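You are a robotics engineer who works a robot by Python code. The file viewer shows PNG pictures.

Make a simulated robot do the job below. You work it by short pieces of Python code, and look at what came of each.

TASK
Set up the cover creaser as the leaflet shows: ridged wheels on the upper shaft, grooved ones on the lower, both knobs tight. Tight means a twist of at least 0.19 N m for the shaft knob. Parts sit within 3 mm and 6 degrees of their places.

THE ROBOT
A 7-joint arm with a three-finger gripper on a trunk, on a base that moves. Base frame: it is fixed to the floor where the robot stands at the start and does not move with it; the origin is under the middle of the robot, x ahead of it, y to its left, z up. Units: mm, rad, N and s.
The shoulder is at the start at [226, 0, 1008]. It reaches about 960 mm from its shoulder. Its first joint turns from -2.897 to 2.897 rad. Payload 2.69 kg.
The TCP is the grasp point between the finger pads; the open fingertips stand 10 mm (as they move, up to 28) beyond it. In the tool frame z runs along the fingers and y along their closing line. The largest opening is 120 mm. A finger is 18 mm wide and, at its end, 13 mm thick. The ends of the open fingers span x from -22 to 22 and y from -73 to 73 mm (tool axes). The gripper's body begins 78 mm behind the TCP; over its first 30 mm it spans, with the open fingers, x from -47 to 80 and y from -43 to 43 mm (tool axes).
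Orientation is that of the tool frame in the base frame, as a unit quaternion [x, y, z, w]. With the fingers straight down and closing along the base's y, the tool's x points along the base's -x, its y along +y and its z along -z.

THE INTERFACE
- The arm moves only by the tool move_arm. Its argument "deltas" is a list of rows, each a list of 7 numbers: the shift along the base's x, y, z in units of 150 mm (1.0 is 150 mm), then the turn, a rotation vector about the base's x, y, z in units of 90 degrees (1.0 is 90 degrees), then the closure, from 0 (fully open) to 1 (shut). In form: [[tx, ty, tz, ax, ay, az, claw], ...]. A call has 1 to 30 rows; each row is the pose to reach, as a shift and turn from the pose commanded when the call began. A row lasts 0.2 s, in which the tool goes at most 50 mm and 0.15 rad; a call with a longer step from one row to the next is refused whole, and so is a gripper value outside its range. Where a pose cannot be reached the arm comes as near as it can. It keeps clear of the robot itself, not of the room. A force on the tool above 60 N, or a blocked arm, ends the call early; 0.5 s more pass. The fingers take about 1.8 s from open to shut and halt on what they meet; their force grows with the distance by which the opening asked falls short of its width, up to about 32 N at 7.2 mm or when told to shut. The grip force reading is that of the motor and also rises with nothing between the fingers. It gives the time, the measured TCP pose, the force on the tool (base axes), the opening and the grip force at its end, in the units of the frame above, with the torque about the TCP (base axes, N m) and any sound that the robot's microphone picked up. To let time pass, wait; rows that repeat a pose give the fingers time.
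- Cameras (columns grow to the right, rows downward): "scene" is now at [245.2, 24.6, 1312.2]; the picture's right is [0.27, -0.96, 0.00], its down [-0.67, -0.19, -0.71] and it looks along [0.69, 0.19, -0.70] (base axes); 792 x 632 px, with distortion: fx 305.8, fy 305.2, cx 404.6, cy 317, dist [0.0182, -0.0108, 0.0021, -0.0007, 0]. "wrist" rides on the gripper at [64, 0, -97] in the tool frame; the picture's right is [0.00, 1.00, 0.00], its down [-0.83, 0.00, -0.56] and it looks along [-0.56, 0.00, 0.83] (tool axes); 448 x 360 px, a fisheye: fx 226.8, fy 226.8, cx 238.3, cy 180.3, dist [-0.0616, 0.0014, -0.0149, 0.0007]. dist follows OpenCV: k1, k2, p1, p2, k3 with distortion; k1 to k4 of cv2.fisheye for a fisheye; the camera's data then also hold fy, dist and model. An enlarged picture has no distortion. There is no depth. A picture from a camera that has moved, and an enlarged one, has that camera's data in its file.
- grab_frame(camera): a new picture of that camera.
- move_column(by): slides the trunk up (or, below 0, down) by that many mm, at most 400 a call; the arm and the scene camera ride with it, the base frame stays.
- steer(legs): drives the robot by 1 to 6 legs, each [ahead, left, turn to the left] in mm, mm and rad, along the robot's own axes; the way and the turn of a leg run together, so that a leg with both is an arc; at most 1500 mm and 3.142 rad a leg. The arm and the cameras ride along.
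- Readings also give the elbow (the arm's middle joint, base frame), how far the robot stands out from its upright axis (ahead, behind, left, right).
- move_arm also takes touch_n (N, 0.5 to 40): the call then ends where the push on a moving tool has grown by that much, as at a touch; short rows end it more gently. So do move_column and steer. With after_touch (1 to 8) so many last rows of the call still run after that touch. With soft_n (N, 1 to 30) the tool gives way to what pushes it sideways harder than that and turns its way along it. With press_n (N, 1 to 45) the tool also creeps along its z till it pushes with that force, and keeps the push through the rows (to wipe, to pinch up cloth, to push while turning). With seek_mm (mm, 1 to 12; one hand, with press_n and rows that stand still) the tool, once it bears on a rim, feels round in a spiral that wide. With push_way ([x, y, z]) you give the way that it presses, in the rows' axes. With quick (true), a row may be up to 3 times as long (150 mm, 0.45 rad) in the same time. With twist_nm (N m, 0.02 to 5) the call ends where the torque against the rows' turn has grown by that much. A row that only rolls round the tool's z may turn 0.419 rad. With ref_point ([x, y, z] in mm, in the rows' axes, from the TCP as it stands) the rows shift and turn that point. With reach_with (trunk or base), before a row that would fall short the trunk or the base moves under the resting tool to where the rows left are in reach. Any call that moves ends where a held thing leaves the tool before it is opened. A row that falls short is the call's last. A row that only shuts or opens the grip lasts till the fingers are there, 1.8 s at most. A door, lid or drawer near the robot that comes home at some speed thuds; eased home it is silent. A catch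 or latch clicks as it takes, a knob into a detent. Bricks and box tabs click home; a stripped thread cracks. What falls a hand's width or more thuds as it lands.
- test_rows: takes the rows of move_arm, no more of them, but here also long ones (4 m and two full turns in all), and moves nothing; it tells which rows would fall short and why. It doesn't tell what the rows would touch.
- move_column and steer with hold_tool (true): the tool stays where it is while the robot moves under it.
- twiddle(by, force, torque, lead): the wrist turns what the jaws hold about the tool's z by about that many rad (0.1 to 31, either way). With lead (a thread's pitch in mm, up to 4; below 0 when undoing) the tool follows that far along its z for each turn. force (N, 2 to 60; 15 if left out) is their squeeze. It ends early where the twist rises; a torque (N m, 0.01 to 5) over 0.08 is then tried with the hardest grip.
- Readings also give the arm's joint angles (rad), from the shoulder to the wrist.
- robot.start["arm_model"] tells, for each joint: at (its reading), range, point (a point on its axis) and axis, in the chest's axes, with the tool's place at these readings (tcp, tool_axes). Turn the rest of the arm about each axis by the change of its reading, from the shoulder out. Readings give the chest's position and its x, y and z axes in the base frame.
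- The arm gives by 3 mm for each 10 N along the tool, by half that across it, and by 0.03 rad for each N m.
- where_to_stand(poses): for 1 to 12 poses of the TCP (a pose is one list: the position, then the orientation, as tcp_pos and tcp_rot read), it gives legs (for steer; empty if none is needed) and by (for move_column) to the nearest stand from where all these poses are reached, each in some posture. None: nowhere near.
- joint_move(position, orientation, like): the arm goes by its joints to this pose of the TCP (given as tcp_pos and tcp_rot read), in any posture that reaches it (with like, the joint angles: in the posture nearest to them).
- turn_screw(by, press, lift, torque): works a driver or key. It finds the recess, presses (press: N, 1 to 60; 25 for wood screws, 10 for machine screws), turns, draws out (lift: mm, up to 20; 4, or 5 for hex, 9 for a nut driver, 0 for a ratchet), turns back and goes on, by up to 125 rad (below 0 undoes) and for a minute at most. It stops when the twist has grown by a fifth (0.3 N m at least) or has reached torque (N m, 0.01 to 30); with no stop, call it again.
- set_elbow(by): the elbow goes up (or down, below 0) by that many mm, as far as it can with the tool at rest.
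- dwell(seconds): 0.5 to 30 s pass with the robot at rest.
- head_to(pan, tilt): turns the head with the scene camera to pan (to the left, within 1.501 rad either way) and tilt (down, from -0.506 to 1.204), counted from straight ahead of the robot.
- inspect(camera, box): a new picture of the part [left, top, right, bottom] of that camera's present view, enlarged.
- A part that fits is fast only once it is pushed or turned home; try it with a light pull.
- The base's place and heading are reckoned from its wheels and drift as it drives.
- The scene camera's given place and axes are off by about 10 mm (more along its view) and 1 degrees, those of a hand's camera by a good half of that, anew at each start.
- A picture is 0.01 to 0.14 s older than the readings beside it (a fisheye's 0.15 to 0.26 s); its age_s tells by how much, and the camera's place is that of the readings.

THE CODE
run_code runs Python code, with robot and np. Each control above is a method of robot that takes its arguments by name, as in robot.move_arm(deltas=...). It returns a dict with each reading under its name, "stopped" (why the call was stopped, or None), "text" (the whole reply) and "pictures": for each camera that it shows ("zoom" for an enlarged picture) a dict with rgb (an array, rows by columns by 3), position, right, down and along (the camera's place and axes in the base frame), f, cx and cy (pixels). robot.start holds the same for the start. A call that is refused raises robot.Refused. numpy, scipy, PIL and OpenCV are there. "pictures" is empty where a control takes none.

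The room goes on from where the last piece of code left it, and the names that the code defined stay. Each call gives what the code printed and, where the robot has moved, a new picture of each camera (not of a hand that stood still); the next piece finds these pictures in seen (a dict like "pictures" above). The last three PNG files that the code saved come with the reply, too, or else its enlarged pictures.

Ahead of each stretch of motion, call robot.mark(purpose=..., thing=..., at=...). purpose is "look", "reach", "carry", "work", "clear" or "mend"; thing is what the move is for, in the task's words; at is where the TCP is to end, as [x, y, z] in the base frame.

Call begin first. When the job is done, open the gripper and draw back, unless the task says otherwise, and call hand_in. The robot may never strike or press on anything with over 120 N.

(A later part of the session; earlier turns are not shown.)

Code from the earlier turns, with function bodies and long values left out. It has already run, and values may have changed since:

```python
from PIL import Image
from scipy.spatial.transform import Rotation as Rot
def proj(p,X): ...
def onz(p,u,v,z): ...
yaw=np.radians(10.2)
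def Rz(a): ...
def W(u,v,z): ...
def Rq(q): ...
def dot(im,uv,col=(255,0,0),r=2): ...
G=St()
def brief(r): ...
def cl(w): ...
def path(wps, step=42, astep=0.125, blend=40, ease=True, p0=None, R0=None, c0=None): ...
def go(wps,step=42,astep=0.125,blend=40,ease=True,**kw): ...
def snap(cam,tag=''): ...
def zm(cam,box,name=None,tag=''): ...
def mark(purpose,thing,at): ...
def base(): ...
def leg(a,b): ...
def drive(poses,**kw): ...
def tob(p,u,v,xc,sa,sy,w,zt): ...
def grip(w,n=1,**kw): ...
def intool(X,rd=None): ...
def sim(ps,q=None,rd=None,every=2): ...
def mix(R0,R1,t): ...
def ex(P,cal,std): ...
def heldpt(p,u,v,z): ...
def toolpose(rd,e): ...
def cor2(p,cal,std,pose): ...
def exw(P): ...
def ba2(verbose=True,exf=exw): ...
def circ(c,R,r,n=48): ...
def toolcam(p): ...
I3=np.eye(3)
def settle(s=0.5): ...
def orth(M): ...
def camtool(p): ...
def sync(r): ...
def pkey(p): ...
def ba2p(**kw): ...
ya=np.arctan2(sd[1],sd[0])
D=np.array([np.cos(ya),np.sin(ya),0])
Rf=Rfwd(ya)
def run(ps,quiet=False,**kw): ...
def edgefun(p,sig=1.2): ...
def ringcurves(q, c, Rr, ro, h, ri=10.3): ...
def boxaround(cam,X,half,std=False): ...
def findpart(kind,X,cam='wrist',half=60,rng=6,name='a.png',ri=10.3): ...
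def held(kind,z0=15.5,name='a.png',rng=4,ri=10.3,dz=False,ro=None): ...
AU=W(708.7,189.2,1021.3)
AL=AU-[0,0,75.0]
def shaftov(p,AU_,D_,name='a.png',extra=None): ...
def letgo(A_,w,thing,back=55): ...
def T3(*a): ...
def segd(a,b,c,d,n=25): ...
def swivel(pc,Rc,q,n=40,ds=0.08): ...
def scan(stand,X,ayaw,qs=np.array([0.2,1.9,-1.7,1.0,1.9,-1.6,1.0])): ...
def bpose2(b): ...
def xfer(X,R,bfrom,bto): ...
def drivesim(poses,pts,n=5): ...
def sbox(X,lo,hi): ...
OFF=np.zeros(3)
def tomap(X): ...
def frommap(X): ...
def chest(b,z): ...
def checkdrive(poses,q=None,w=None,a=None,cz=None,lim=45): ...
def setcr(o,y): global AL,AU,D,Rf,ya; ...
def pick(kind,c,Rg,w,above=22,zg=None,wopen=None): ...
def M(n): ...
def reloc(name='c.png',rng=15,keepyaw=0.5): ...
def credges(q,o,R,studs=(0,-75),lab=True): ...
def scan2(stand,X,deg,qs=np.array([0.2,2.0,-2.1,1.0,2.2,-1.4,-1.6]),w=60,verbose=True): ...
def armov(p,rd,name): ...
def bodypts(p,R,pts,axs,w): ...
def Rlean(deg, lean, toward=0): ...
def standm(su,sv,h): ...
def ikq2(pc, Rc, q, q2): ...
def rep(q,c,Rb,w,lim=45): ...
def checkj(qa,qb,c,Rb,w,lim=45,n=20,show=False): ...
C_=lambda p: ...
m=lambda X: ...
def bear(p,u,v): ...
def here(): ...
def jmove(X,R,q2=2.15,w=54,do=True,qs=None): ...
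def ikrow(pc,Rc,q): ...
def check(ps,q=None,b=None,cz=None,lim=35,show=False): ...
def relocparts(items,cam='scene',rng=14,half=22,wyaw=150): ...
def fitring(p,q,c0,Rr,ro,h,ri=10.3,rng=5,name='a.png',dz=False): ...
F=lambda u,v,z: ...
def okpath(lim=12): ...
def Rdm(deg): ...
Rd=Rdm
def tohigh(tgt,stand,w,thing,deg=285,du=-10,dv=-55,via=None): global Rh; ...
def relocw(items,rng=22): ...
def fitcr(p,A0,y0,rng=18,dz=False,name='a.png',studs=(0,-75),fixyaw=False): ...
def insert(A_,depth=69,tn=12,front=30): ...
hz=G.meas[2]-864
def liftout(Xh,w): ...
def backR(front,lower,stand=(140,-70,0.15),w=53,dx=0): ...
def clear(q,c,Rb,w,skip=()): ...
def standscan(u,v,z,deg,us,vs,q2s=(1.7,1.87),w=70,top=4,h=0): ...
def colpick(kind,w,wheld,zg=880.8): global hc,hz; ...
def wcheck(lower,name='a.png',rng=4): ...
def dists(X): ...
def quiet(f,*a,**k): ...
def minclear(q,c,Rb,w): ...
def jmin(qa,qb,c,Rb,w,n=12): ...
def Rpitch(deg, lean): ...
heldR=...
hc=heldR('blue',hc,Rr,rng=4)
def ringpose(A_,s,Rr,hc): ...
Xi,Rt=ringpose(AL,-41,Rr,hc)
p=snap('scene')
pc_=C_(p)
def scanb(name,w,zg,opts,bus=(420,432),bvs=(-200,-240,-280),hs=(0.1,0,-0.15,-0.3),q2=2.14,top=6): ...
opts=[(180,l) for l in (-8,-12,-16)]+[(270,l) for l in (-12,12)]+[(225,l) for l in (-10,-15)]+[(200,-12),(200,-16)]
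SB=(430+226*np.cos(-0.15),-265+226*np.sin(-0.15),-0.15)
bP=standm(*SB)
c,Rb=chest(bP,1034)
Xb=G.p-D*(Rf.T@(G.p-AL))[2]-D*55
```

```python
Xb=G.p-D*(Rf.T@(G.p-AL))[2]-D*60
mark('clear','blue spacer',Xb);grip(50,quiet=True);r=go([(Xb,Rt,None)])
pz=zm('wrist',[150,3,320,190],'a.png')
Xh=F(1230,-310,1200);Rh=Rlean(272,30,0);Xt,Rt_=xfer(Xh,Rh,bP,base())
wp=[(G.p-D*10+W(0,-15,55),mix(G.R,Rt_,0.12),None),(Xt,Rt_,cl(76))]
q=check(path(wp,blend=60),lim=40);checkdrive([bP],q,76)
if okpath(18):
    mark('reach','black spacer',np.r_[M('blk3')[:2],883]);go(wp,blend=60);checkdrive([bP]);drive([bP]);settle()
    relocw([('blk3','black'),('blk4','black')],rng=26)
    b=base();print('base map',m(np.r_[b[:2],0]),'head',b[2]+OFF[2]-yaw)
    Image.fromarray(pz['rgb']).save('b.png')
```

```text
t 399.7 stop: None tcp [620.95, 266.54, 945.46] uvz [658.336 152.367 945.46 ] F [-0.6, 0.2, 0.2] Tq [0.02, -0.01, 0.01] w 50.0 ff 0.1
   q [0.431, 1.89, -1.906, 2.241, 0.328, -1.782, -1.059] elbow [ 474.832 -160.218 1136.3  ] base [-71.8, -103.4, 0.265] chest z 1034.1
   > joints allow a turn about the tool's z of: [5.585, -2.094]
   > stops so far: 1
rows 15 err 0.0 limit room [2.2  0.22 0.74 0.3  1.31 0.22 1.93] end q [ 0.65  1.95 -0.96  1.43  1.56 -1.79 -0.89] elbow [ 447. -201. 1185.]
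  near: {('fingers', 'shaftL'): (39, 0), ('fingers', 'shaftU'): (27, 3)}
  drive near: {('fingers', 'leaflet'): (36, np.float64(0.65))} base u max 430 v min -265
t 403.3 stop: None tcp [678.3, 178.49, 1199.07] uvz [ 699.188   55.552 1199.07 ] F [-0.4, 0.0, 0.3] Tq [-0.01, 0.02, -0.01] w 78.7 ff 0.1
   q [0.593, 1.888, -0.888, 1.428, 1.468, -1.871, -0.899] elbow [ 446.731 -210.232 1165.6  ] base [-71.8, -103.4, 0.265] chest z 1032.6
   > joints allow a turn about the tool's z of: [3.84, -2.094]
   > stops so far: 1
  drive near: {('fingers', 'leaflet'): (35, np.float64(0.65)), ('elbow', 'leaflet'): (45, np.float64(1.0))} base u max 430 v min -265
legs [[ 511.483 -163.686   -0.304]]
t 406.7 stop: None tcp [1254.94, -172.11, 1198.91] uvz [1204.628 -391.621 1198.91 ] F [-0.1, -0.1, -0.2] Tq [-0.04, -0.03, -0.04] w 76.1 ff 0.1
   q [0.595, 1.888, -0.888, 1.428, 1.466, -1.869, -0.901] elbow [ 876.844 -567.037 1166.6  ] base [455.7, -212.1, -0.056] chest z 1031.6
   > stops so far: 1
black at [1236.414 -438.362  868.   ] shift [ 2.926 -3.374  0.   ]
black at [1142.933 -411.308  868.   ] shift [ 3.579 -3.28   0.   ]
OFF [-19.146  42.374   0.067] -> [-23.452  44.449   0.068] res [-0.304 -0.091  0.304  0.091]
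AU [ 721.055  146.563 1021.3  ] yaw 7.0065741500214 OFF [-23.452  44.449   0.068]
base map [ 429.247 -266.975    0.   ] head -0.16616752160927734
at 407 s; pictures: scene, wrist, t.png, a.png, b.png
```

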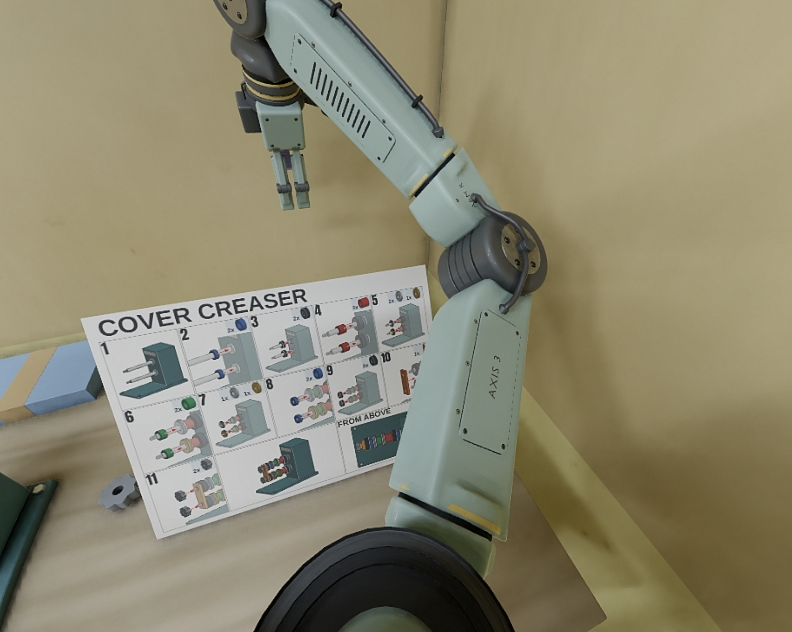

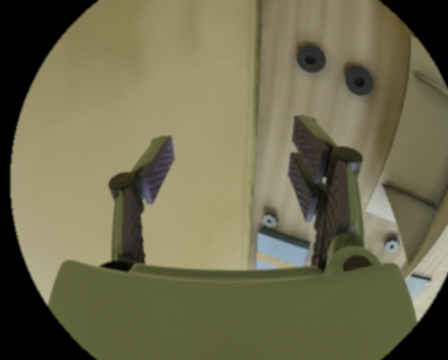

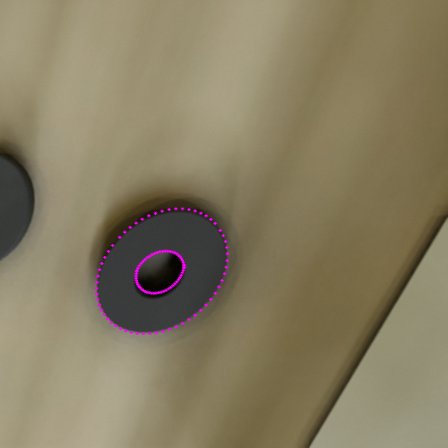

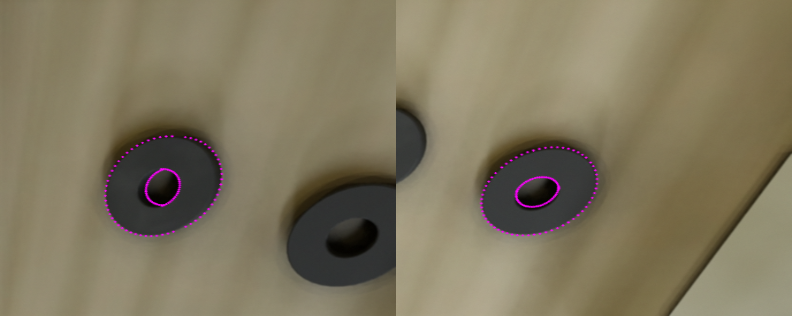

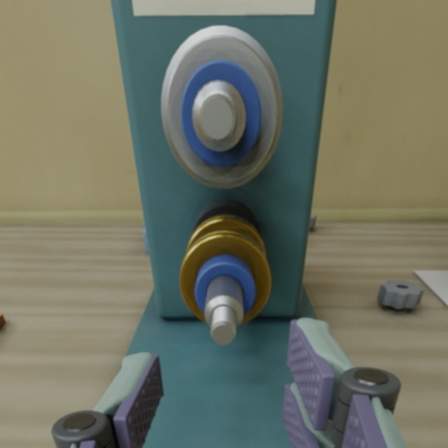

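```python
k3=M('blk3');Rg=Rd(275);zg=883;Xp=np.r_[k3[:2],909]
qn,c,Rb=here();qp,e=ikq2(Rb.T@(Xp-c),Rb.T@Rg,qn,2.15);checkj(qn,qp,c,Rb,76,show=True)
qq,e=ikq2(Rb.T@(Xp-c),Rb.T@Rg,qn,2.03);print(rep(qq,c,Rb,76),jmin(qn,qq,c,Rb,76))
if jmin(qn,qq,c,Rb,76)[0]>18:
    jmove(Xp,Rg,2.15,w=76);settle()
    k3n=findpart('black',k3,half=45,rng=8,name='a.png');print('ring - tcp, tool axes',Rg.T@(k3n-G.p))
    qn,c,Rb=here();print(qn,rep(qn,c-[0,0,G.p[2]-zg],Rb,76))
```

```text
[1227. -316. 1199.]
    [1243. -284. 1128.]
    [1251. -274. 1058.]
    [1255. -284.  996.]
    [1258. -313.  945.]
    [1263. -359.  909.]
  joint near: {('fingers', 'table'): (31, 1.0)}
{('forearm', 'leaflet'): 25} (25, ('forearm', 'leaflet'))
like [ 0.46  2.15 -2.14  1.25  2.33 -1.31 -1.3 ] e0.0
  joint near: {('fingers', 'table'): (31, 1.0)}
t 409.7 stop: None tcp [1294.34, -211.35, 908.45] uvz [1236.457 -437.218  908.45 ] F [0.5, 0.2, 0.4] Tq [0.0, -0.02, 0.0] w 76.1 ff 0.1
   q [0.504, 2.079, -2.002, 1.251, 2.201, -1.375, -1.255] elbow [ 891.54  -532.799 1193.4  ] base [456.1, -212.2, -0.056] chest z 1033.8
   > stops so far: 1
  now near {('forearm', 'leaflet'): 38}
black at [1234.551 -436.46   868.   ] shift [-2.18   1.888  0.   ]
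ring - tcp, tool axes [-0.407  2.541 43.284]
[ 0.504  2.077 -2.002  1.251  2.199 -1.375 -1.244] {('forearm', 'leaflet'): 9}
at 410 s; pictures: scene, wrist, a.png
```

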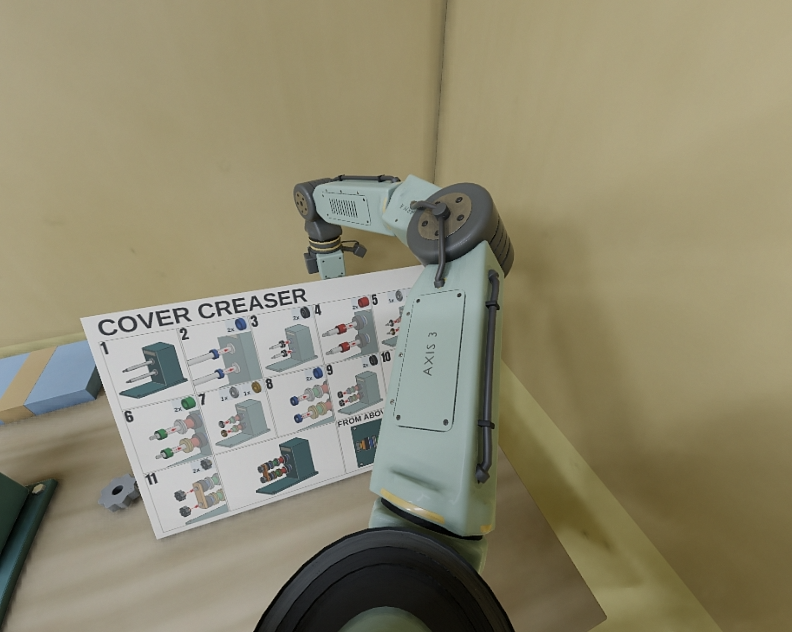

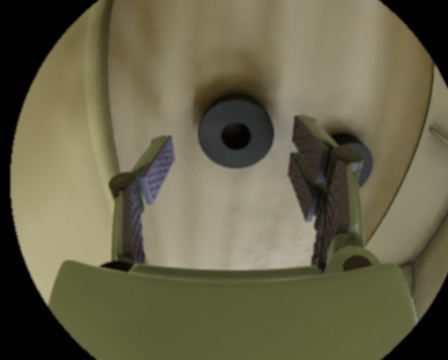

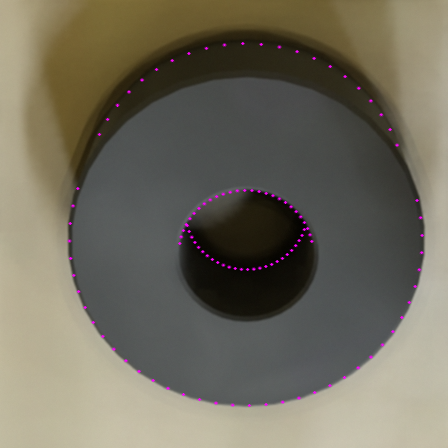

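```python
r=robot.set_elbow(by=25);sync(r);brief(r)
qn,c,Rb=here();rr=rep(qn,c-[0,0,G.p[2]-zg],Rb,76);print(rr,Rg.T@(k3n-G.p))
if min(rr.values())>=17:
    print(colpick('black',42,53,zg=882.5))
```

```text
t 410.9 stop: None tcp [1294.8, -210.53, 911.0] uvz [1237.055 -436.492  911.   ] F [0.2, -0.1, -0.4] Tq [0.0, -0.01, 0.01] w 76.1 ff 0.1
   q [0.452, 2.159, -2.155, 1.251, 2.342, -1.306, -1.306] elbow [ 887.674 -512.493 1214.5  ] base [456.1, -212.2, -0.056] chest z 1030.5
   > stops so far: 1
{('forearm', 'leaflet'): 24} [-0.077  2.504 42.995]
t 413.3 stop: None tcp [1293.96, -211.96, 881.34] uvz [1235.975 -437.751  881.34 ] F [-0.5, 0.5, 0.1] Tq [0.0, -0.01, 0.04] w 76.1 ff 0.0
   q [0.452, 2.154, -2.157, 1.255, 2.337, -1.3, -1.304] elbow [ 889.188 -513.68  1187.1  ] base [456.1, -212.2, -0.056] chest z 1007.0
   > stops so far: 1
{('forearm', 'leaflet'): 25}
t 414.2 stop: None tcp [1293.78, -211.97, 881.45] uvz [1235.796 -437.729  881.45 ] F [-0.9, -0.2, 0.6] Tq [0.0, 0.02, 0.01] w 52.7 ff 31.4
   q [0.452, 2.154, -2.157, 1.255, 2.337, -1.302, -1.304] elbow [ 889.188 -513.68  1187.1  ] base [456.1, -212.2, -0.056] chest z 1007.0
   > mean force: [-0.45, 0.12, 0.04]
   > joints allow a turn about the tool's z of: [4.189, -1.745]
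   > stops so far: 1
held black [ 0.432 -0.154 13.448]
True
at 414 s; pictures: scene, wrist, c.png
```

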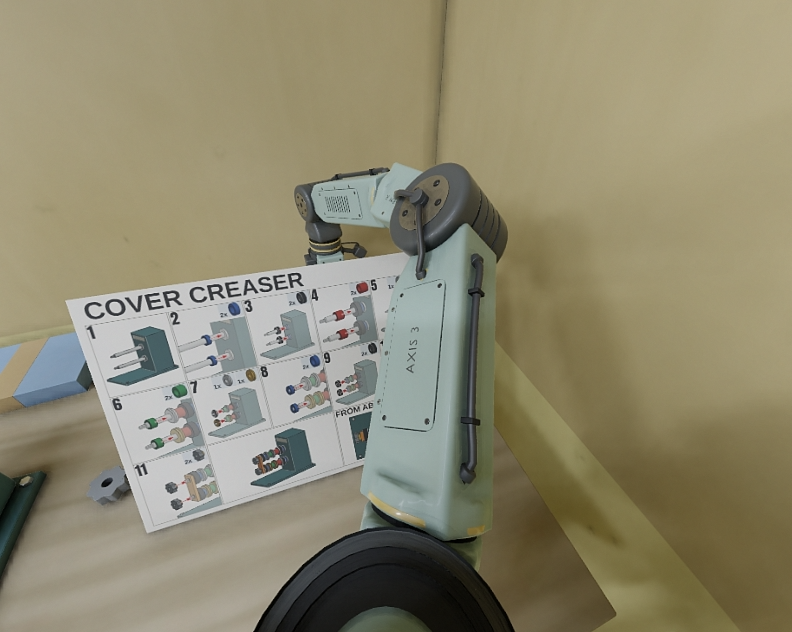

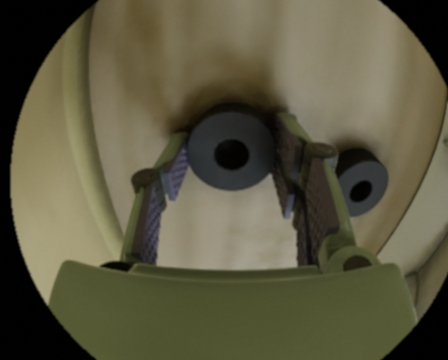

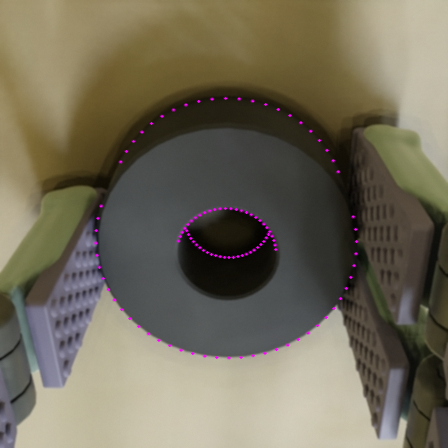

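```python
mark('carry','black spacer',AL+D*18)
up=G.r['trunk travel left (down, up)'][1]-2
r=robot.move_column(by=float(up));sync(r);brief(r)
Xh=F(1225,-310,1200);Rh=Rlean(285,30,0)
qn,c,Rb=here();qp,e=ikq2(Rb.T@(Xh-c),Rb.T@Rh,qn,2.0);checkj(qn,qp,c,Rb,53,show=True);checkdrive([standm(140,-70,0.15)],qp,53)
if jmin(qn,qp,c,Rb,53)[0]>20:
    jmove(Xh,Rh,2.05,w=53)
    res=backR(hz+18,True,dx=hc[0]);print(res)
    hc=held('black',z0=hz,rng=4,name='c.png')
```

```text
t 415.3 stop: None tcp [1295.41, -211.61, 910.09] uvz [1237.464 -437.663  910.09 ] F [-0.9, 0.6, -0.3] Tq [-0.01, 0.01, 0.0] w 52.7 ff 31.5
   q [0.45, 2.159, -2.161, 1.251, 2.344, -1.302, -1.307] elbow [ 893.326 -511.58  1217.2  ] base [456.1, -212.2, -0.056] chest z 1034.4
   > stops so far: 1
    [1263. -359.  911.]
    [1260. -322.  949.]
    [1256. -298.  999.]
    [1251. -287. 1059.]
    [1242. -291. 1127.]
    [1225. -310. 1200.]
  joint near: {('fingers', 'table'): (33, 0.0)}
  drive near: {('fingers', 'leaflet'): (41, np.float64(0.35))} base u max 429 v min -267
like [ 0.71  2.05 -1.07  1.44  1.7  -1.67 -1.12] e0.0
  joint near: {('fingers', 'table'): (33, 0.0)}
t 417.6 stop: None tcp [1252.84, -167.9, 1199.77] uvz [1203.307 -387.105 1199.77 ] F [-0.6, 0.4, -1.0] Tq [-0.02, -0.01, 0.01] w 52.7 ff 32.0
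   q [0.749, 2.119, -1.134, 1.438, 1.785, -1.6, -1.134] elbow [ 824.876 -570.692 1235.   ] base [456.1, -212.2, -0.056] chest z 1034.4
   > stops so far: 1
  now near {}
  drive near: {('fingers', 'leaflet'): (41, np.float64(0.35))} base u max 429 v min -267
legs [[-516.159  159.717    0.316]]
t 420.8 stop: None tcp [683.82, 169.38, 1199.32] uvz [ 703.007   45.609 1199.32 ] F [0.3, 0.0, -1.3] Tq [-0.01, 0.01, -0.01] w 52.7 ff 31.5
   q [0.749, 2.119, -1.136, 1.436, 1.785, -1.599, -1.136] elbow [ 392.901 -242.306 1238.2  ] base [-65.5, -106.6, 0.25] chest z 1034.0
   > stops so far: 1
creaser shift along,left 1.5 -2.9 dz 0.0 yaw -0.76 deg score 625
AU [ 723.935  143.459 1021.3  ] yaw 6.400639684498131 OFF [-27.637  47.426   0.078]
rows 14 err 0.0 limit room [2.12 0.09 0.54 0.23 1.17 0.14 1.88] end q [ 0.34  1.9  -2.03  2.21  0.2  -1.87 -0.99] elbow [ 492. -114. 1134.]
  near: {('fingers', 'shaftU'): (37, 7), ('fingers', 'shaftL'): (33, 12)}
t 424.6 stop: None tcp [628.98, 264.9, 947.51] uvz [665.949 149.331 947.51 ] F [-0.5, 0.3, -0.4] Tq [-0.03, -0.01, -0.02] w 52.7 ff 31.8
   q [0.332, 1.915, -2.04, 2.206, 0.222, -1.862, -0.958] elbow [ 481.818 -136.073 1142.3  ] base [-65.4, -103.9, 0.251] chest z 1036.9
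   > joints allow a turn about the tool's z of: [5.411, -2.269]
   > stops so far: 1
off [  1.499  -1.932 -58.288]
creaser shift along,left 2.6 0.9 dz 0.5 yaw 0.14 deg score 580
(array([ 689.558,  270.564, 1021.219]), np.float64(0.11412810940814615))
held black [ 0.723 -0.161 13.448]
at 425 s; pictures: scene, wrist, b.png, a.png, c.png
```

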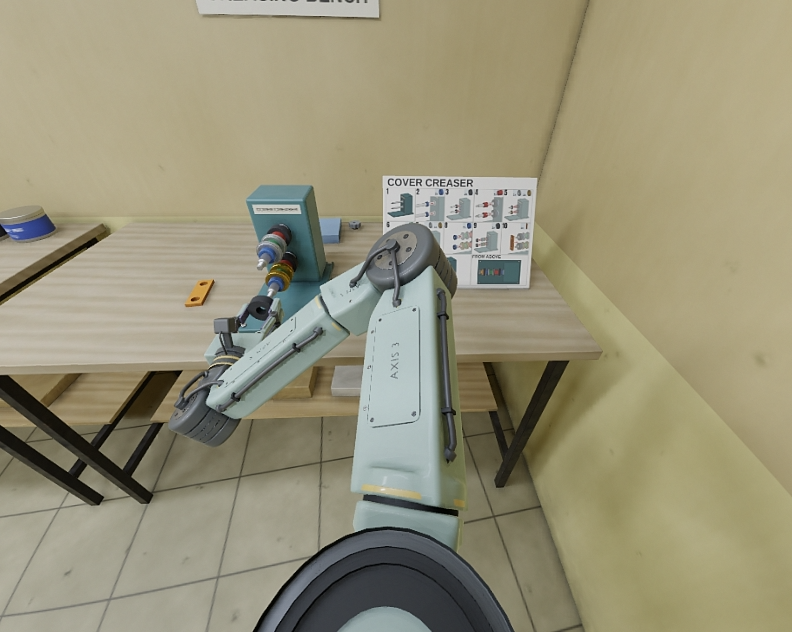

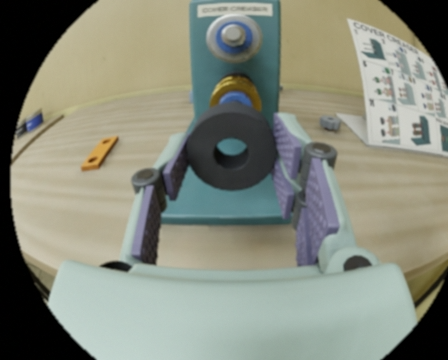

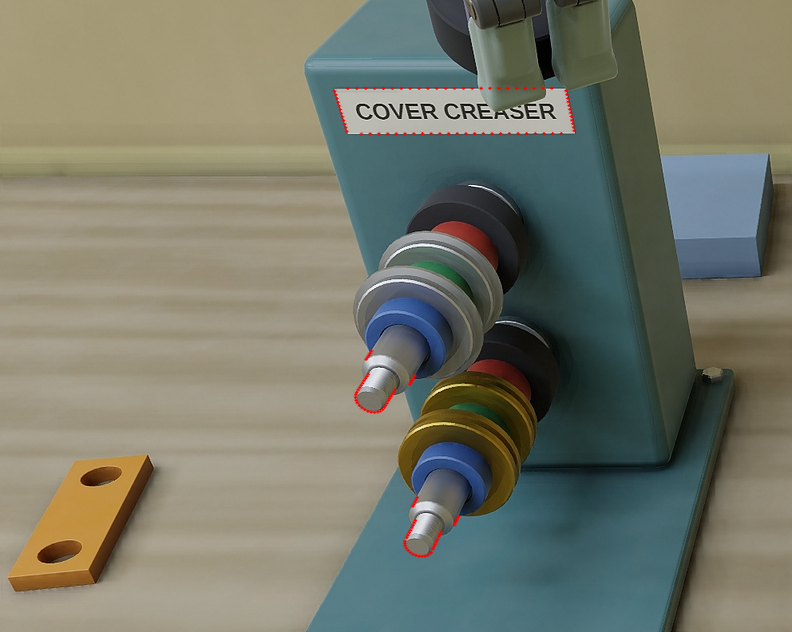

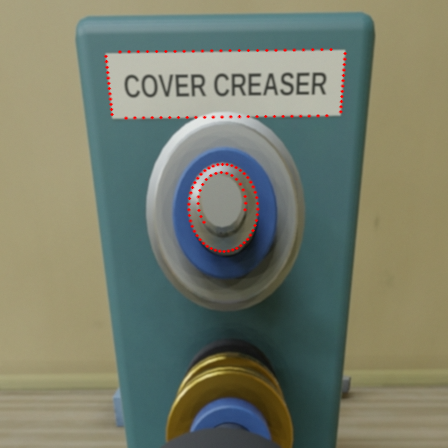

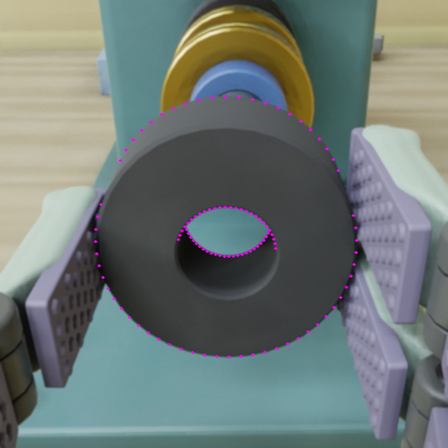

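```python
setcr(AU+Rz(ya)@[3.3,0.9,0],ya)
At=AL+Rz(ya)@[0,hc[1],-0.6+0.3];r=insert(At,depth=26,front=hz+18)
```

```text
AU [ 727.287  144.138 1021.3  ] yaw 6.400639684498131 OFF [-30.707  45.918   0.078]
t 429.2 stop: stopped in row 10: the force on the tool changed by as much as was asked; the commanded pose now lies on the row's line, as far along as the tool got tcp [705.67, 269.93, 945.41] uvz [742.318 140.701 945.41 ] F [-3.1, -0.1, -1.3] Tq [0.02, 0.08, -0.04] w 52.7 ff 31.6
   q [0.384, 1.868, -2.032, 2.014, 0.145, -1.658, -1.033] elbow [ 485.109 -155.056 1124.1  ] base [-65.3, -103.9, 0.251] chest z 1033.9
   > joints allow a turn about the tool's z of: [5.411, -2.269]
   > stops so far: 1
   > stopped in row 10: the force on the tool changed by as much as was asked; the commanded pose now lies on the row's line, as far along as the tool got
off [-0.588  2.273 15.223] front at 46.7
at 429 s; pictures: scene, wrist
```

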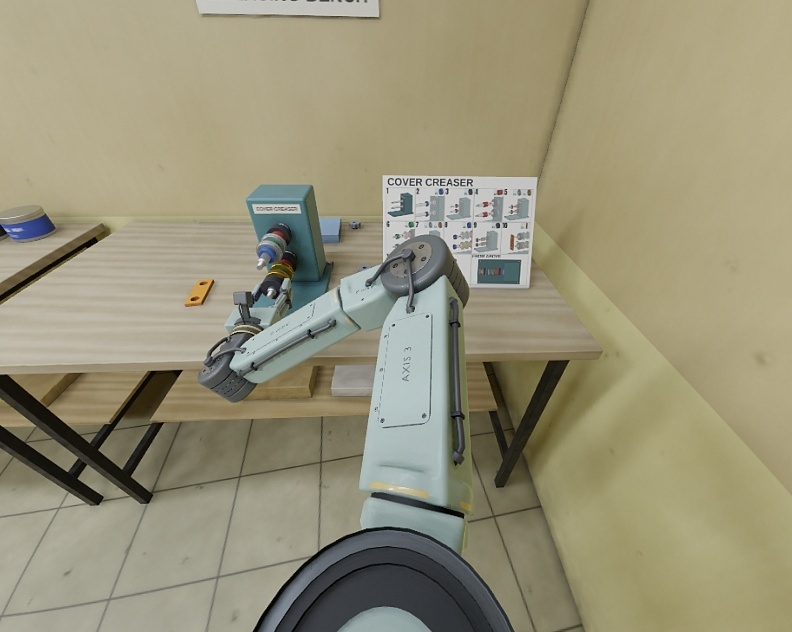

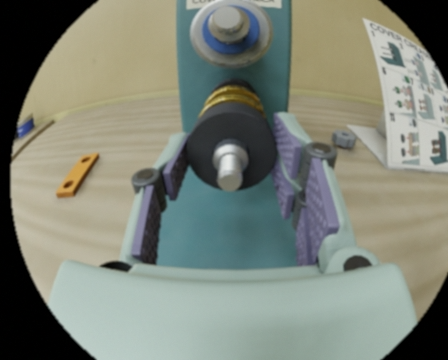

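```python
p=zm('wrist',[232-45,160-45,232+45,160+45]);q=toolcam(p);im=p['rgb'].copy()
for zt,col in ((hz-32.6,(255,0,0)),):
    c0=np.array([hc[0],hc[1],zt])
    for s,r_ in ((0,4.8),(1.2,6),(22.5,9.6)): dot(im,proj(q,circ(c0+[0,0,s],I3,r_,30)),col,0.9)
Image.fromarray(im).save('a.png')
p=zm('scene',[240,215,320,315],'b.png')
```

```text
at 429 s; pictures: a.png, b.png
```

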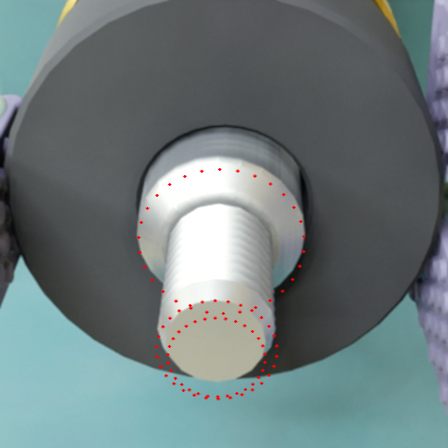

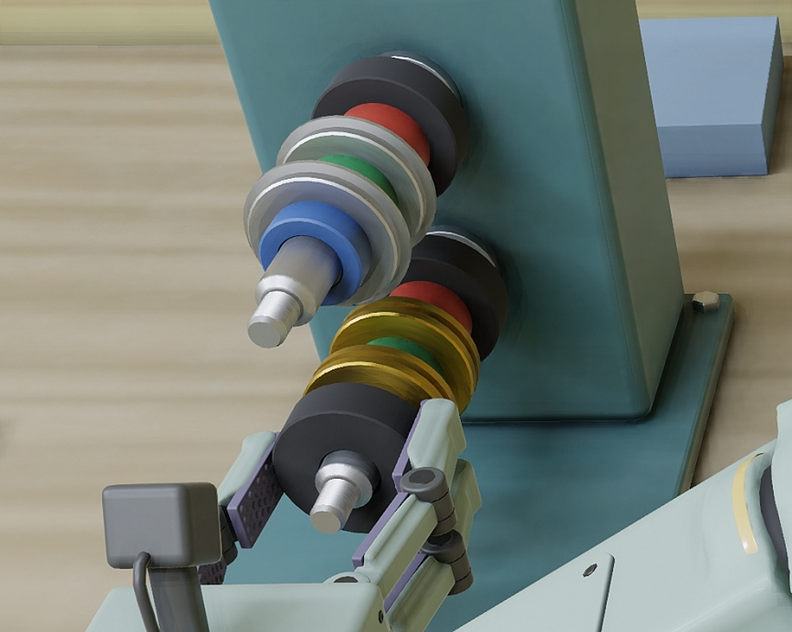

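```python
r=letgo(At,76,'black spacer',back=58)
pz=zm('wrist',[150,10,320,200],'b.png')
bP=standm(*SB);Xh=F(1215,-300,1200);Rh=Rlean(268,28,0);Xt,Rt_=xfer(Xh,Rh,bP,base())
wp=[(G.p-D*12+W(0,-15,55),mix(G.R,Rt_,0.12),None),(Xt,Rt_,cl(76))]
q=check(path(wp,blend=60),lim=40);checkdrive([bP],q,76)
if okpath(18):
    mark('reach','black spacer',np.r_[M('blk4')[:2],886]);go(wp,blend=60);checkdrive([bP]);drive([bP]);settle()
    relocw([('blk4','black')],rng=26)
    b=base();print('base map',m(np.r_[b[:2],0]),'head',b[2]+OFF[2]-yaw)
    Image.fromarray(pz['rgb']).save('b.png')
```

```text
t 431.7 stop: None tcp [631.84, 265.42, 944.64] uvz [668.856 149.336 944.64 ] F [0.0, -0.1, -0.3] Tq [0.03, -0.04, 0.0] w 75.9 ff 0.1
   q [0.354, 1.859, -2.016, 2.196, 0.164, -1.869, -1.019] elbow [ 487.057 -144.23  1125.2  ] base [-65.4, -103.9, 0.251] chest z 1036.9
   > joints allow a turn about the tool's z of: [5.411, -2.269]
   > stops so far: 1
rows 16 err 0.0 limit room [2.22 0.2  0.62 0.32 1.26 0.14 1.99] end q [ 0.65  1.96 -0.97  1.45  1.6  -1.81 -0.79] elbow [ 442. -208. 1193.]
  near: {('fingers', 'shaftU'): (29, 4)}
  drive near: {('fingers', 'leaflet'): (38, np.float64(0.7))} base u max 430 v min -265
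t 435.2 stop: None tcp [670.99, 169.19, 1199.48] uvz [ 690.346   47.694 1199.48 ] F [0.2, 0.5, 0.7] Tq [0.03, 0.0, 0.02] w 75.9 ff 0.2
   q [0.599, 1.908, -0.902, 1.443, 1.525, -1.885, -0.784] elbow [ 444.248 -221.775 1172.9  ] base [-65.4, -103.9, 0.251] chest z 1034.6
   > joints allow a turn about the tool's z of: [3.665, -2.094]
   > stops so far: 1
  drive near: {('fingers', 'leaflet'): (37, np.float64(0.7))} base u max 430 v min -265
legs [[ 512.291 -157.594   -0.301]]
t 438.6 stop: None tcp [1237.67, -175.42, 1200.12] uvz [1187.045 -391.82  1200.12 ] F [0.2, 0.6, -0.5] Tq [0.01, 0.0, 0.02] w 75.9 ff 0.1
   q [0.599, 1.909, -0.902, 1.447, 1.522, -1.885, -0.784] elbow [ 867.918 -572.036 1176.5  ] base [452.3, -217.4, -0.064] chest z 1034.7
   > stops so far: 1
black at [1142.809 -424.059  868.   ] shift [-0.116 -5.885  0.   ]
OFF [-30.707  45.918   0.078] -> [-32.088  51.641   0.078] res [0. 0.]
AU [ 727.171  138.253 1021.3  ] yaw 6.400639684498131 OFF [-32.088  51.641   0.078]
base map [ 423.329 -267.026    0.   ] head -0.1635919701345842
at 439 s; pictures: scene, wrist, t.png, a.png, b.png
```

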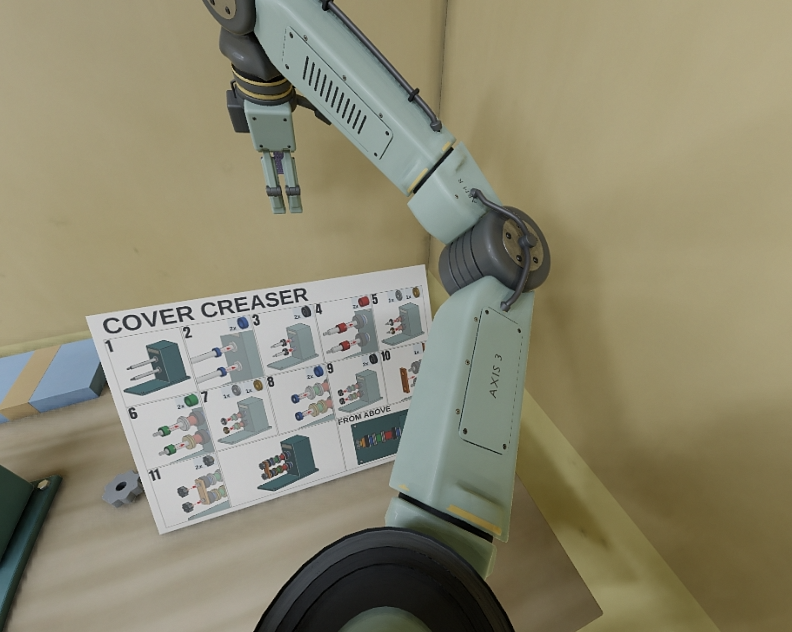

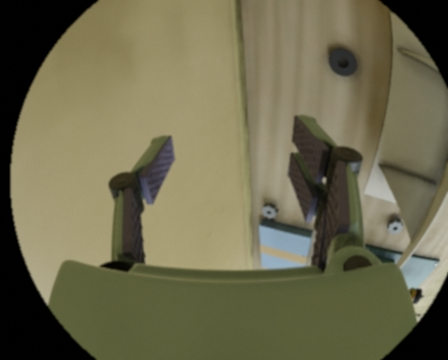

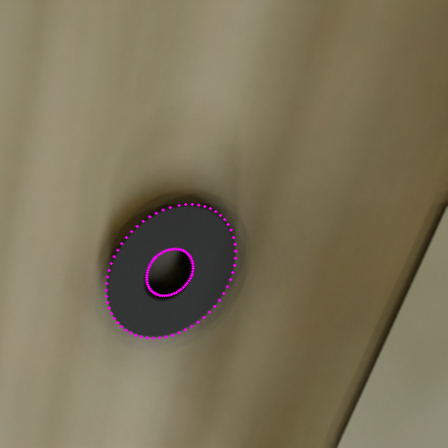

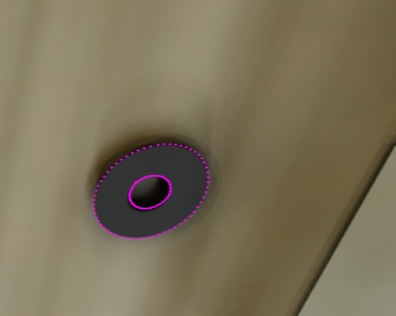

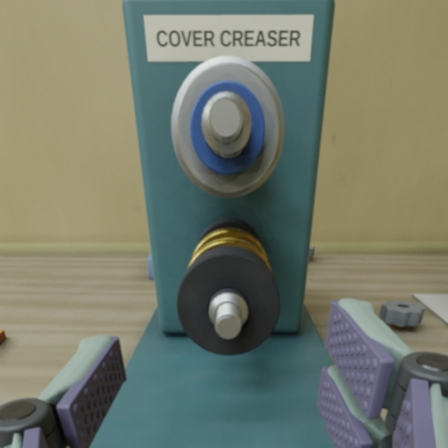

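```python
k4=M('blk4');qn,c,Rb=here()
def gpose(X0,deg,lean,gap=2.2,zc=862,tip=27.0):
    Rg=Rpitch(deg,lean);l=np.radians(abs(lean));z=850+gap+tip*np.cos(l)+22*np.sin(l)
    return np.array([X0[0],X0[1],zc])-Rg[:,2]*(z-zc)/np.cos(l),Rg
for deg in (180,200,215):
  for lean in (-12,-15,-18):
    Xg,Rg=gpose(k4,deg,lean);Xp=Xg+[0,0,28]
    qa,e=ikq2(Rb.T@(Xp-c),Rb.T@Rg,qn,2.04);qb,e2=ikq2(Rb.T@(Xp-c),Rb.T@Rg,qn,2.155)
    print(deg,lean,np.round(m(Xg)),np.round(qb,2),'path',jmin(qn,qa,c,Rb,76),jmin(qn,qb,c,Rb,76),'grasp',minclear(qb,c-[0,0,28],Rb,76))
```

```text
180 -12 [1172. -339.  883.] [ 0.57  2.15 -2.    1.45  2.33 -1.47  0.48] path (24, ('forearm', 'leaflet')) (43, ('forearm', 'leaflet')) grasp (17, ('forearm', 'leaflet'))
180 -15 [1173. -339.  884.] [ 0.52  2.15 -2.05  1.39  2.38 -1.52  0.44] path (25, ('forearm', 'leaflet')) (45, ('forearm', 'leaflet')) grasp (19, ('forearm', 'leaflet'))
180 -18 [1174. -339.  885.] [ 0.46  2.15 -2.12  1.33  2.43 -1.57  0.4 ] path (25, ('forearm', 'leaflet')) (47, ('forearm', 'leaflet')) grasp (20, ('forearm', 'leaflet'))
200 -12 [1171. -337.  883.] [ 0.55  2.15 -1.99  1.47  2.26 -1.49  0.18] path (24, ('forearm', 'leaflet')) (43, ('forearm', 'leaflet')) grasp (17, ('forearm', 'leaflet'))
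200 -15 [1173. -337.  884.] [ 0.5   2.15 -2.04  1.41  2.29 -1.54  0.16] path (25, ('forearm', 'leaflet')) (46, ('forearm', 'leaflet')) grasp (19, ('forearm', 'leaflet'))
200 -18 [1174. -336.  885.] [ 0.44  2.16 -2.09  1.36  2.33 -1.59  0.13] path (26, ('forearm', 'leaflet')) (47, ('forearm', 'leaflet')) grasp (21, ('forearm', 'leaflet'))
215 -12 [1171. -336.  883.] [ 0.55  2.15 -1.96  1.5   2.2  -1.5  -0.03] path (24, ('forearm', 'leaflet')) (43, ('forearm', 'leaflet')) grasp (16, ('forearm', 'leaflet'))
215 -15 [1172. -335.  884.] [ 0.5   2.15 -2.01  1.45  2.22 -1.54 -0.05] path (25, ('forearm', 'leaflet')) (45, ('forearm', 'leaflet')) grasp (18, ('forearm', 'leaflet'))
215 -18 [1173. -335.  885.] [ 0.45  2.15 -2.05  1.4   2.24 -1.59 -0.06] path (26, ('forearm', 'leaflet')) (46, ('forearm', 'leaflet')) grasp (20, ('forearm', 'leaflet'))
at 439 s; pictures: none, as the robot has not moved
```

```python
LEAN=-14;Xg,Rg=gpose(k4,200,LEAN);zg=Xg[2];Xp=Xg+[0,0,28]
jmove(Xp,Rg,2.15,w=76);settle()
k4n=findpart('black',k4,half=45,rng=8,name='a.png')
Xg2,_=gpose(k4n,200,LEAN);print('needed - now, tool heading axes',Rd(200).T@(Xg2-G.p),'tilt',np.degrees(Rot.from_matrix(Rg.T@G.R).as_rotvec()))
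if G.r['joint angles'][1]<2.145:
    r=robot.set_elbow(by=float((2.16-G.r['joint angles'][1])*330));sync(r);brief(r)
qn,c,Rb=here();print(qn,rep(qn,c-[0,0,G.p[2]-zg],Rb,76),Rd(200).T@(Xg2-G.p))
```

```text
like [ 0.52  2.15 -2.01  1.43  2.28 -1.53  0.17] e0.0
  joint near: {('fingers', 'table'): (31, 1.0), ('forearm', 'leaflet'): (44, 1.0)}
t 441.4 stop: None tcp [1205.02, -213.11, 912.27] uvz [1148.237 -423.133  912.27 ] F [0.3, 0.1, 0.1] Tq [0.0, 0.0, -0.02] w 75.9 ff 0.1
   q [0.546, 2.091, -1.92, 1.433, 2.199, -1.58, 0.208] elbow [ 875.823 -546.736 1200.8  ] base [452.6, -217.5, -0.064] chest z 1033.9
   > stops so far: 1
  now near {('forearm', 'leaflet'): 33}
black at [1140.491 -424.518  868.   ] shift [-2.318 -0.459  0.   ]
needed - now, tool heading axes [ 2.402  0.667 28.427] tilt [-0.049 -0.072 -0.251]
t 442.7 stop: None tcp [1205.03, -213.45, 912.35] uvz [1148.186 -423.469  912.35 ] F [0.3, 0.0, 0.0] Tq [0.01, -0.01, 0.02] w 75.9 ff 0.0
   q [0.511, 2.162, -2.028, 1.431, 2.288, -1.52, 0.159] elbow [ 871.604 -528.399 1222.7  ] base [452.6, -217.5, -0.064] chest z 1033.8
   > stops so far: 1
[ 0.511  2.162 -2.028  1.431  2.288 -1.52   0.159] {('forearm', 'leaflet'): 18} [ 2.283  1.048 28.631]
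at 443 s; pictures: scene, wrist, a.png
```

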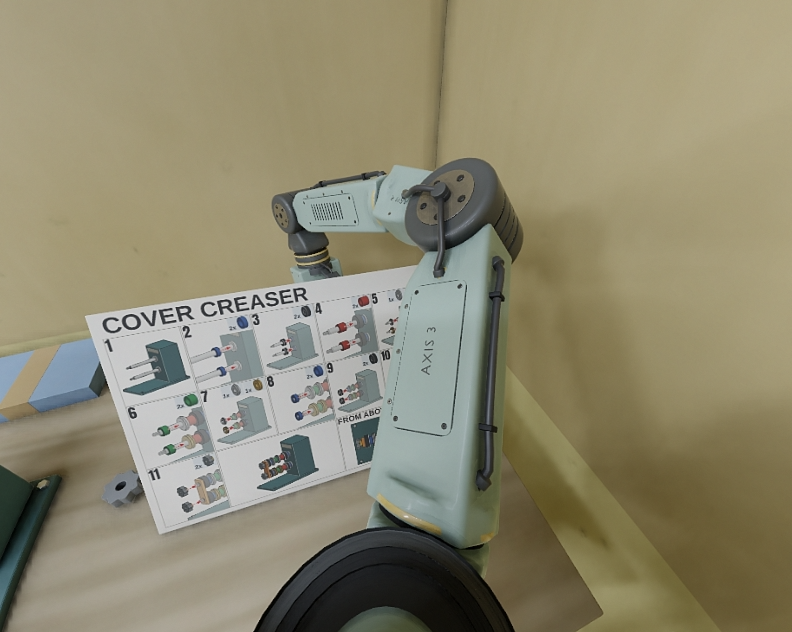

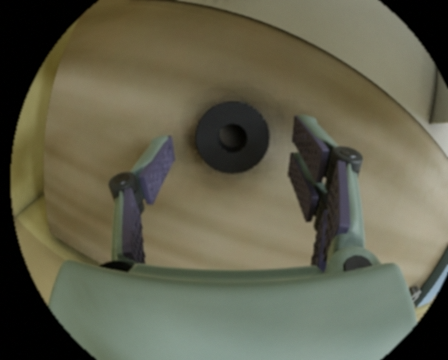

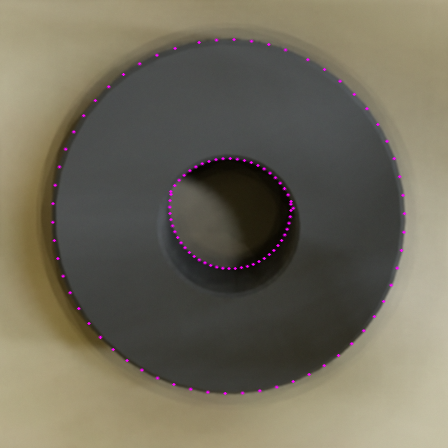

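```python
r=robot.move_column(by=-float(G.p[2]-zg-0.5),touch_n=6);sync(r);brief(r);print(rep(*here(),76))
r=grip(42);Rgrasp2=Rq(G.r['tcp_rot']);pg=G.meas.copy()
Rr=Rgrasp2.T@Rd(200);c0=Rgrasp2.T@(np.array([k4n[0],k4n[1],868])-pg);print('expected top centre in tool',c0,np.degrees(Rot.from_matrix(Rr).as_rotvec()))
hc=heldR('black',[c0[0],0,c0[2]],Rr,rng=4)
```

```text
t 445.1 stop: None tcp [1204.01, -213.36, 884.31] uvz [1147.199 -423.2    884.31 ] F [0.0, -0.6, 0.0] Tq [-0.01, -0.03, -0.04] w 75.9 ff 0.2
   q [0.511, 2.157, -2.026, 1.435, 2.285, -1.518, 0.162] elbow [ 873.496 -530.873 1195.   ] base [452.6, -217.5, -0.064] chest z 1008.2
   > stops so far: 1
{('forearm', 'leaflet'): 19}
t 446.1 stop: None tcp [1203.96, -213.39, 884.31] uvz [1147.144 -423.22   884.31 ] F [-0.3, 0.2, 0.1] Tq [0.02, -0.02, 0.01] w 52.8 ff 31.4
   q [0.511, 2.157, -2.026, 1.435, 2.285, -1.518, 0.162] elbow [ 873.496 -530.873 1195.   ] base [452.6, -217.5, -0.064] chest z 1008.3
   > mean force: [0.01, 0.03, 0.03]
   > joints allow a turn about the tool's z of: [2.793, -3.316]
   > stops so far: 1
expected top centre in tool [ 2.615  0.559 17.456] [ -0.029 -13.988   0.232]
held black [ 3.612  0.177 17.705]
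at 446 s; pictures: scene, wrist, c.png
```

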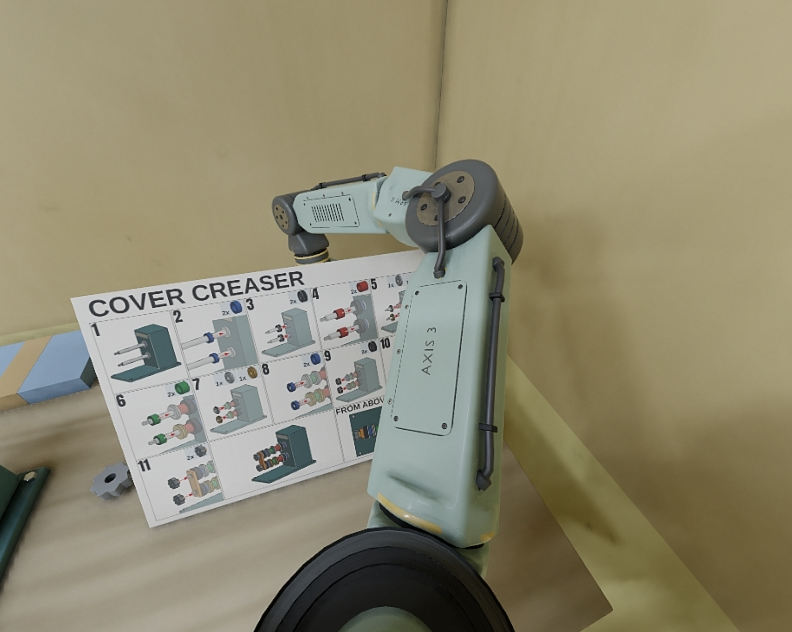

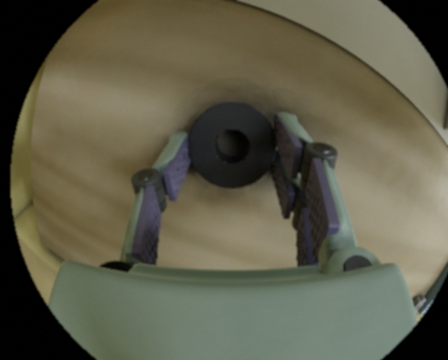

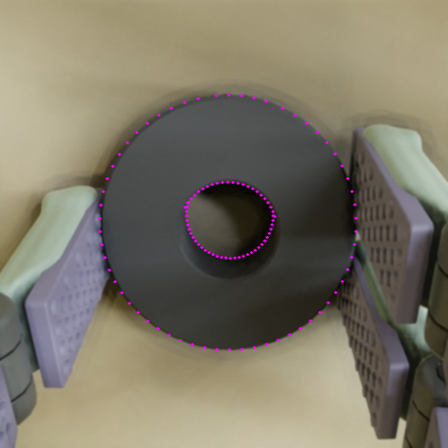

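```python
mark('carry','black spacer',AU+D*16)
up=G.r['trunk travel left (down, up)'][1]-2
r=robot.move_column(by=float(up));sync(r);brief(r)
Xh=F(1215,-310,1200);Rh=Rlean(280,30,0)
qn,c,Rb=here();qp,e=ikq2(Rb.T@(Xh-c),Rb.T@Rh,qn,2.05);checkj(qn,qp,c,Rb,53,show=True)
for st in ((140,-70,0.15),(110,-70,0.15),(100,-40,0.15)):
    bR=standm(*st);checkdrive([bR],qp,53)
    Xi,Rt=ringpose(AU,-45,Rr,hc);X2,_=ringpose(AU,36,Rr,hc);p0,R0=xfer(Xh,Rh,base(),bR)
    check(path([(Xi-D*15+W(0,-55,30),mix(R0,Rt,0.85),None),(Xi,Rt,None),(X2,Rt,None)],blend=20,p0=p0,R0=R0),q=qp,b=bR,lim=30)
```

```text
t 446.8 stop: None tcp [1205.24, -212.05, 912.43] uvz [1148.641 -422.128  912.43 ] F [0.5, 0.5, -0.9] Tq [0.03, -0.03, -0.01] w 52.8 ff 31.4
   q [0.511, 2.162, -2.026, 1.433, 2.288, -1.52, 0.159] elbow [ 873.239 -527.779 1219.2  ] base [452.6, -217.5, -0.064] chest z 1033.1
   > stops so far: 1
    [1172. -337.  911.]
    [1190. -315.  954.]
    [1205. -300. 1005.]
    [1215. -294. 1064.]
    [1219. -297. 1130.]
    [1215. -310. 1200.]
  joint near: {('fingers', 'table'): (30, 0.0), ('forearm', 'leaflet'): (44, 0.0)}
  drive near: {('fingers', 'leaflet'): (41, np.float64(0.35))} base u max 423 v min -267
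rows 18 err 0.0 limit room [2.16 0.14 0.56 0.22 1.23 0.06 1.93] end q [ 0.41  1.88 -2.01  1.99 -0.06 -1.73 -1.08] elbow [ 484. -130. 1130.]
  near: {('fingers', 'shaftU'): (-7, 17), ('fingers', 'shaftL'): (24, 17), ('knuckles', 'shaftU'): (9, 17), ('knuckles', 'shaftL'): (24, 17)}
  drive near: {('fingers', 'leaflet'): (42, np.float64(0.3))} base u max 423 v min -267
rows 18 err 0.0 limit room [2.16 0.14 0.56 0.29 1.23 0.14 1.91] end q [ 0.41  1.87 -2.01  1.91 -0.07 -1.65 -1.08] elbow [ 456. -131. 1124.]
  near: {('fingers', 'shaftU'): (-7, 17), ('fingers', 'shaftL'): (24, 17), ('knuckles', 'shaftU'): (9, 17), ('knuckles', 'shaftL'): (24, 17)}
  drive near: {('fingers', 'leaflet'): (42, np.float64(0.3))} base u max 423 v min -267
rows 18 err 0.0 limit room [2.12 0.14 0.57 0.27 1.23 0.19 1.9 ] end q [ 0.49  1.86 -1.99  1.93 -0.12 -1.61 -1.08] elbow [ 441. -130. 1121.]
  near: {('fingers', 'shaftU'): (-7, 17), ('fingers', 'shaftL'): (24, 17), ('knuckles', 'shaftU'): (9, 17), ('knuckles', 'shaftL'): (24, 17)}
at 447 s; pictures: scene, wrist
```

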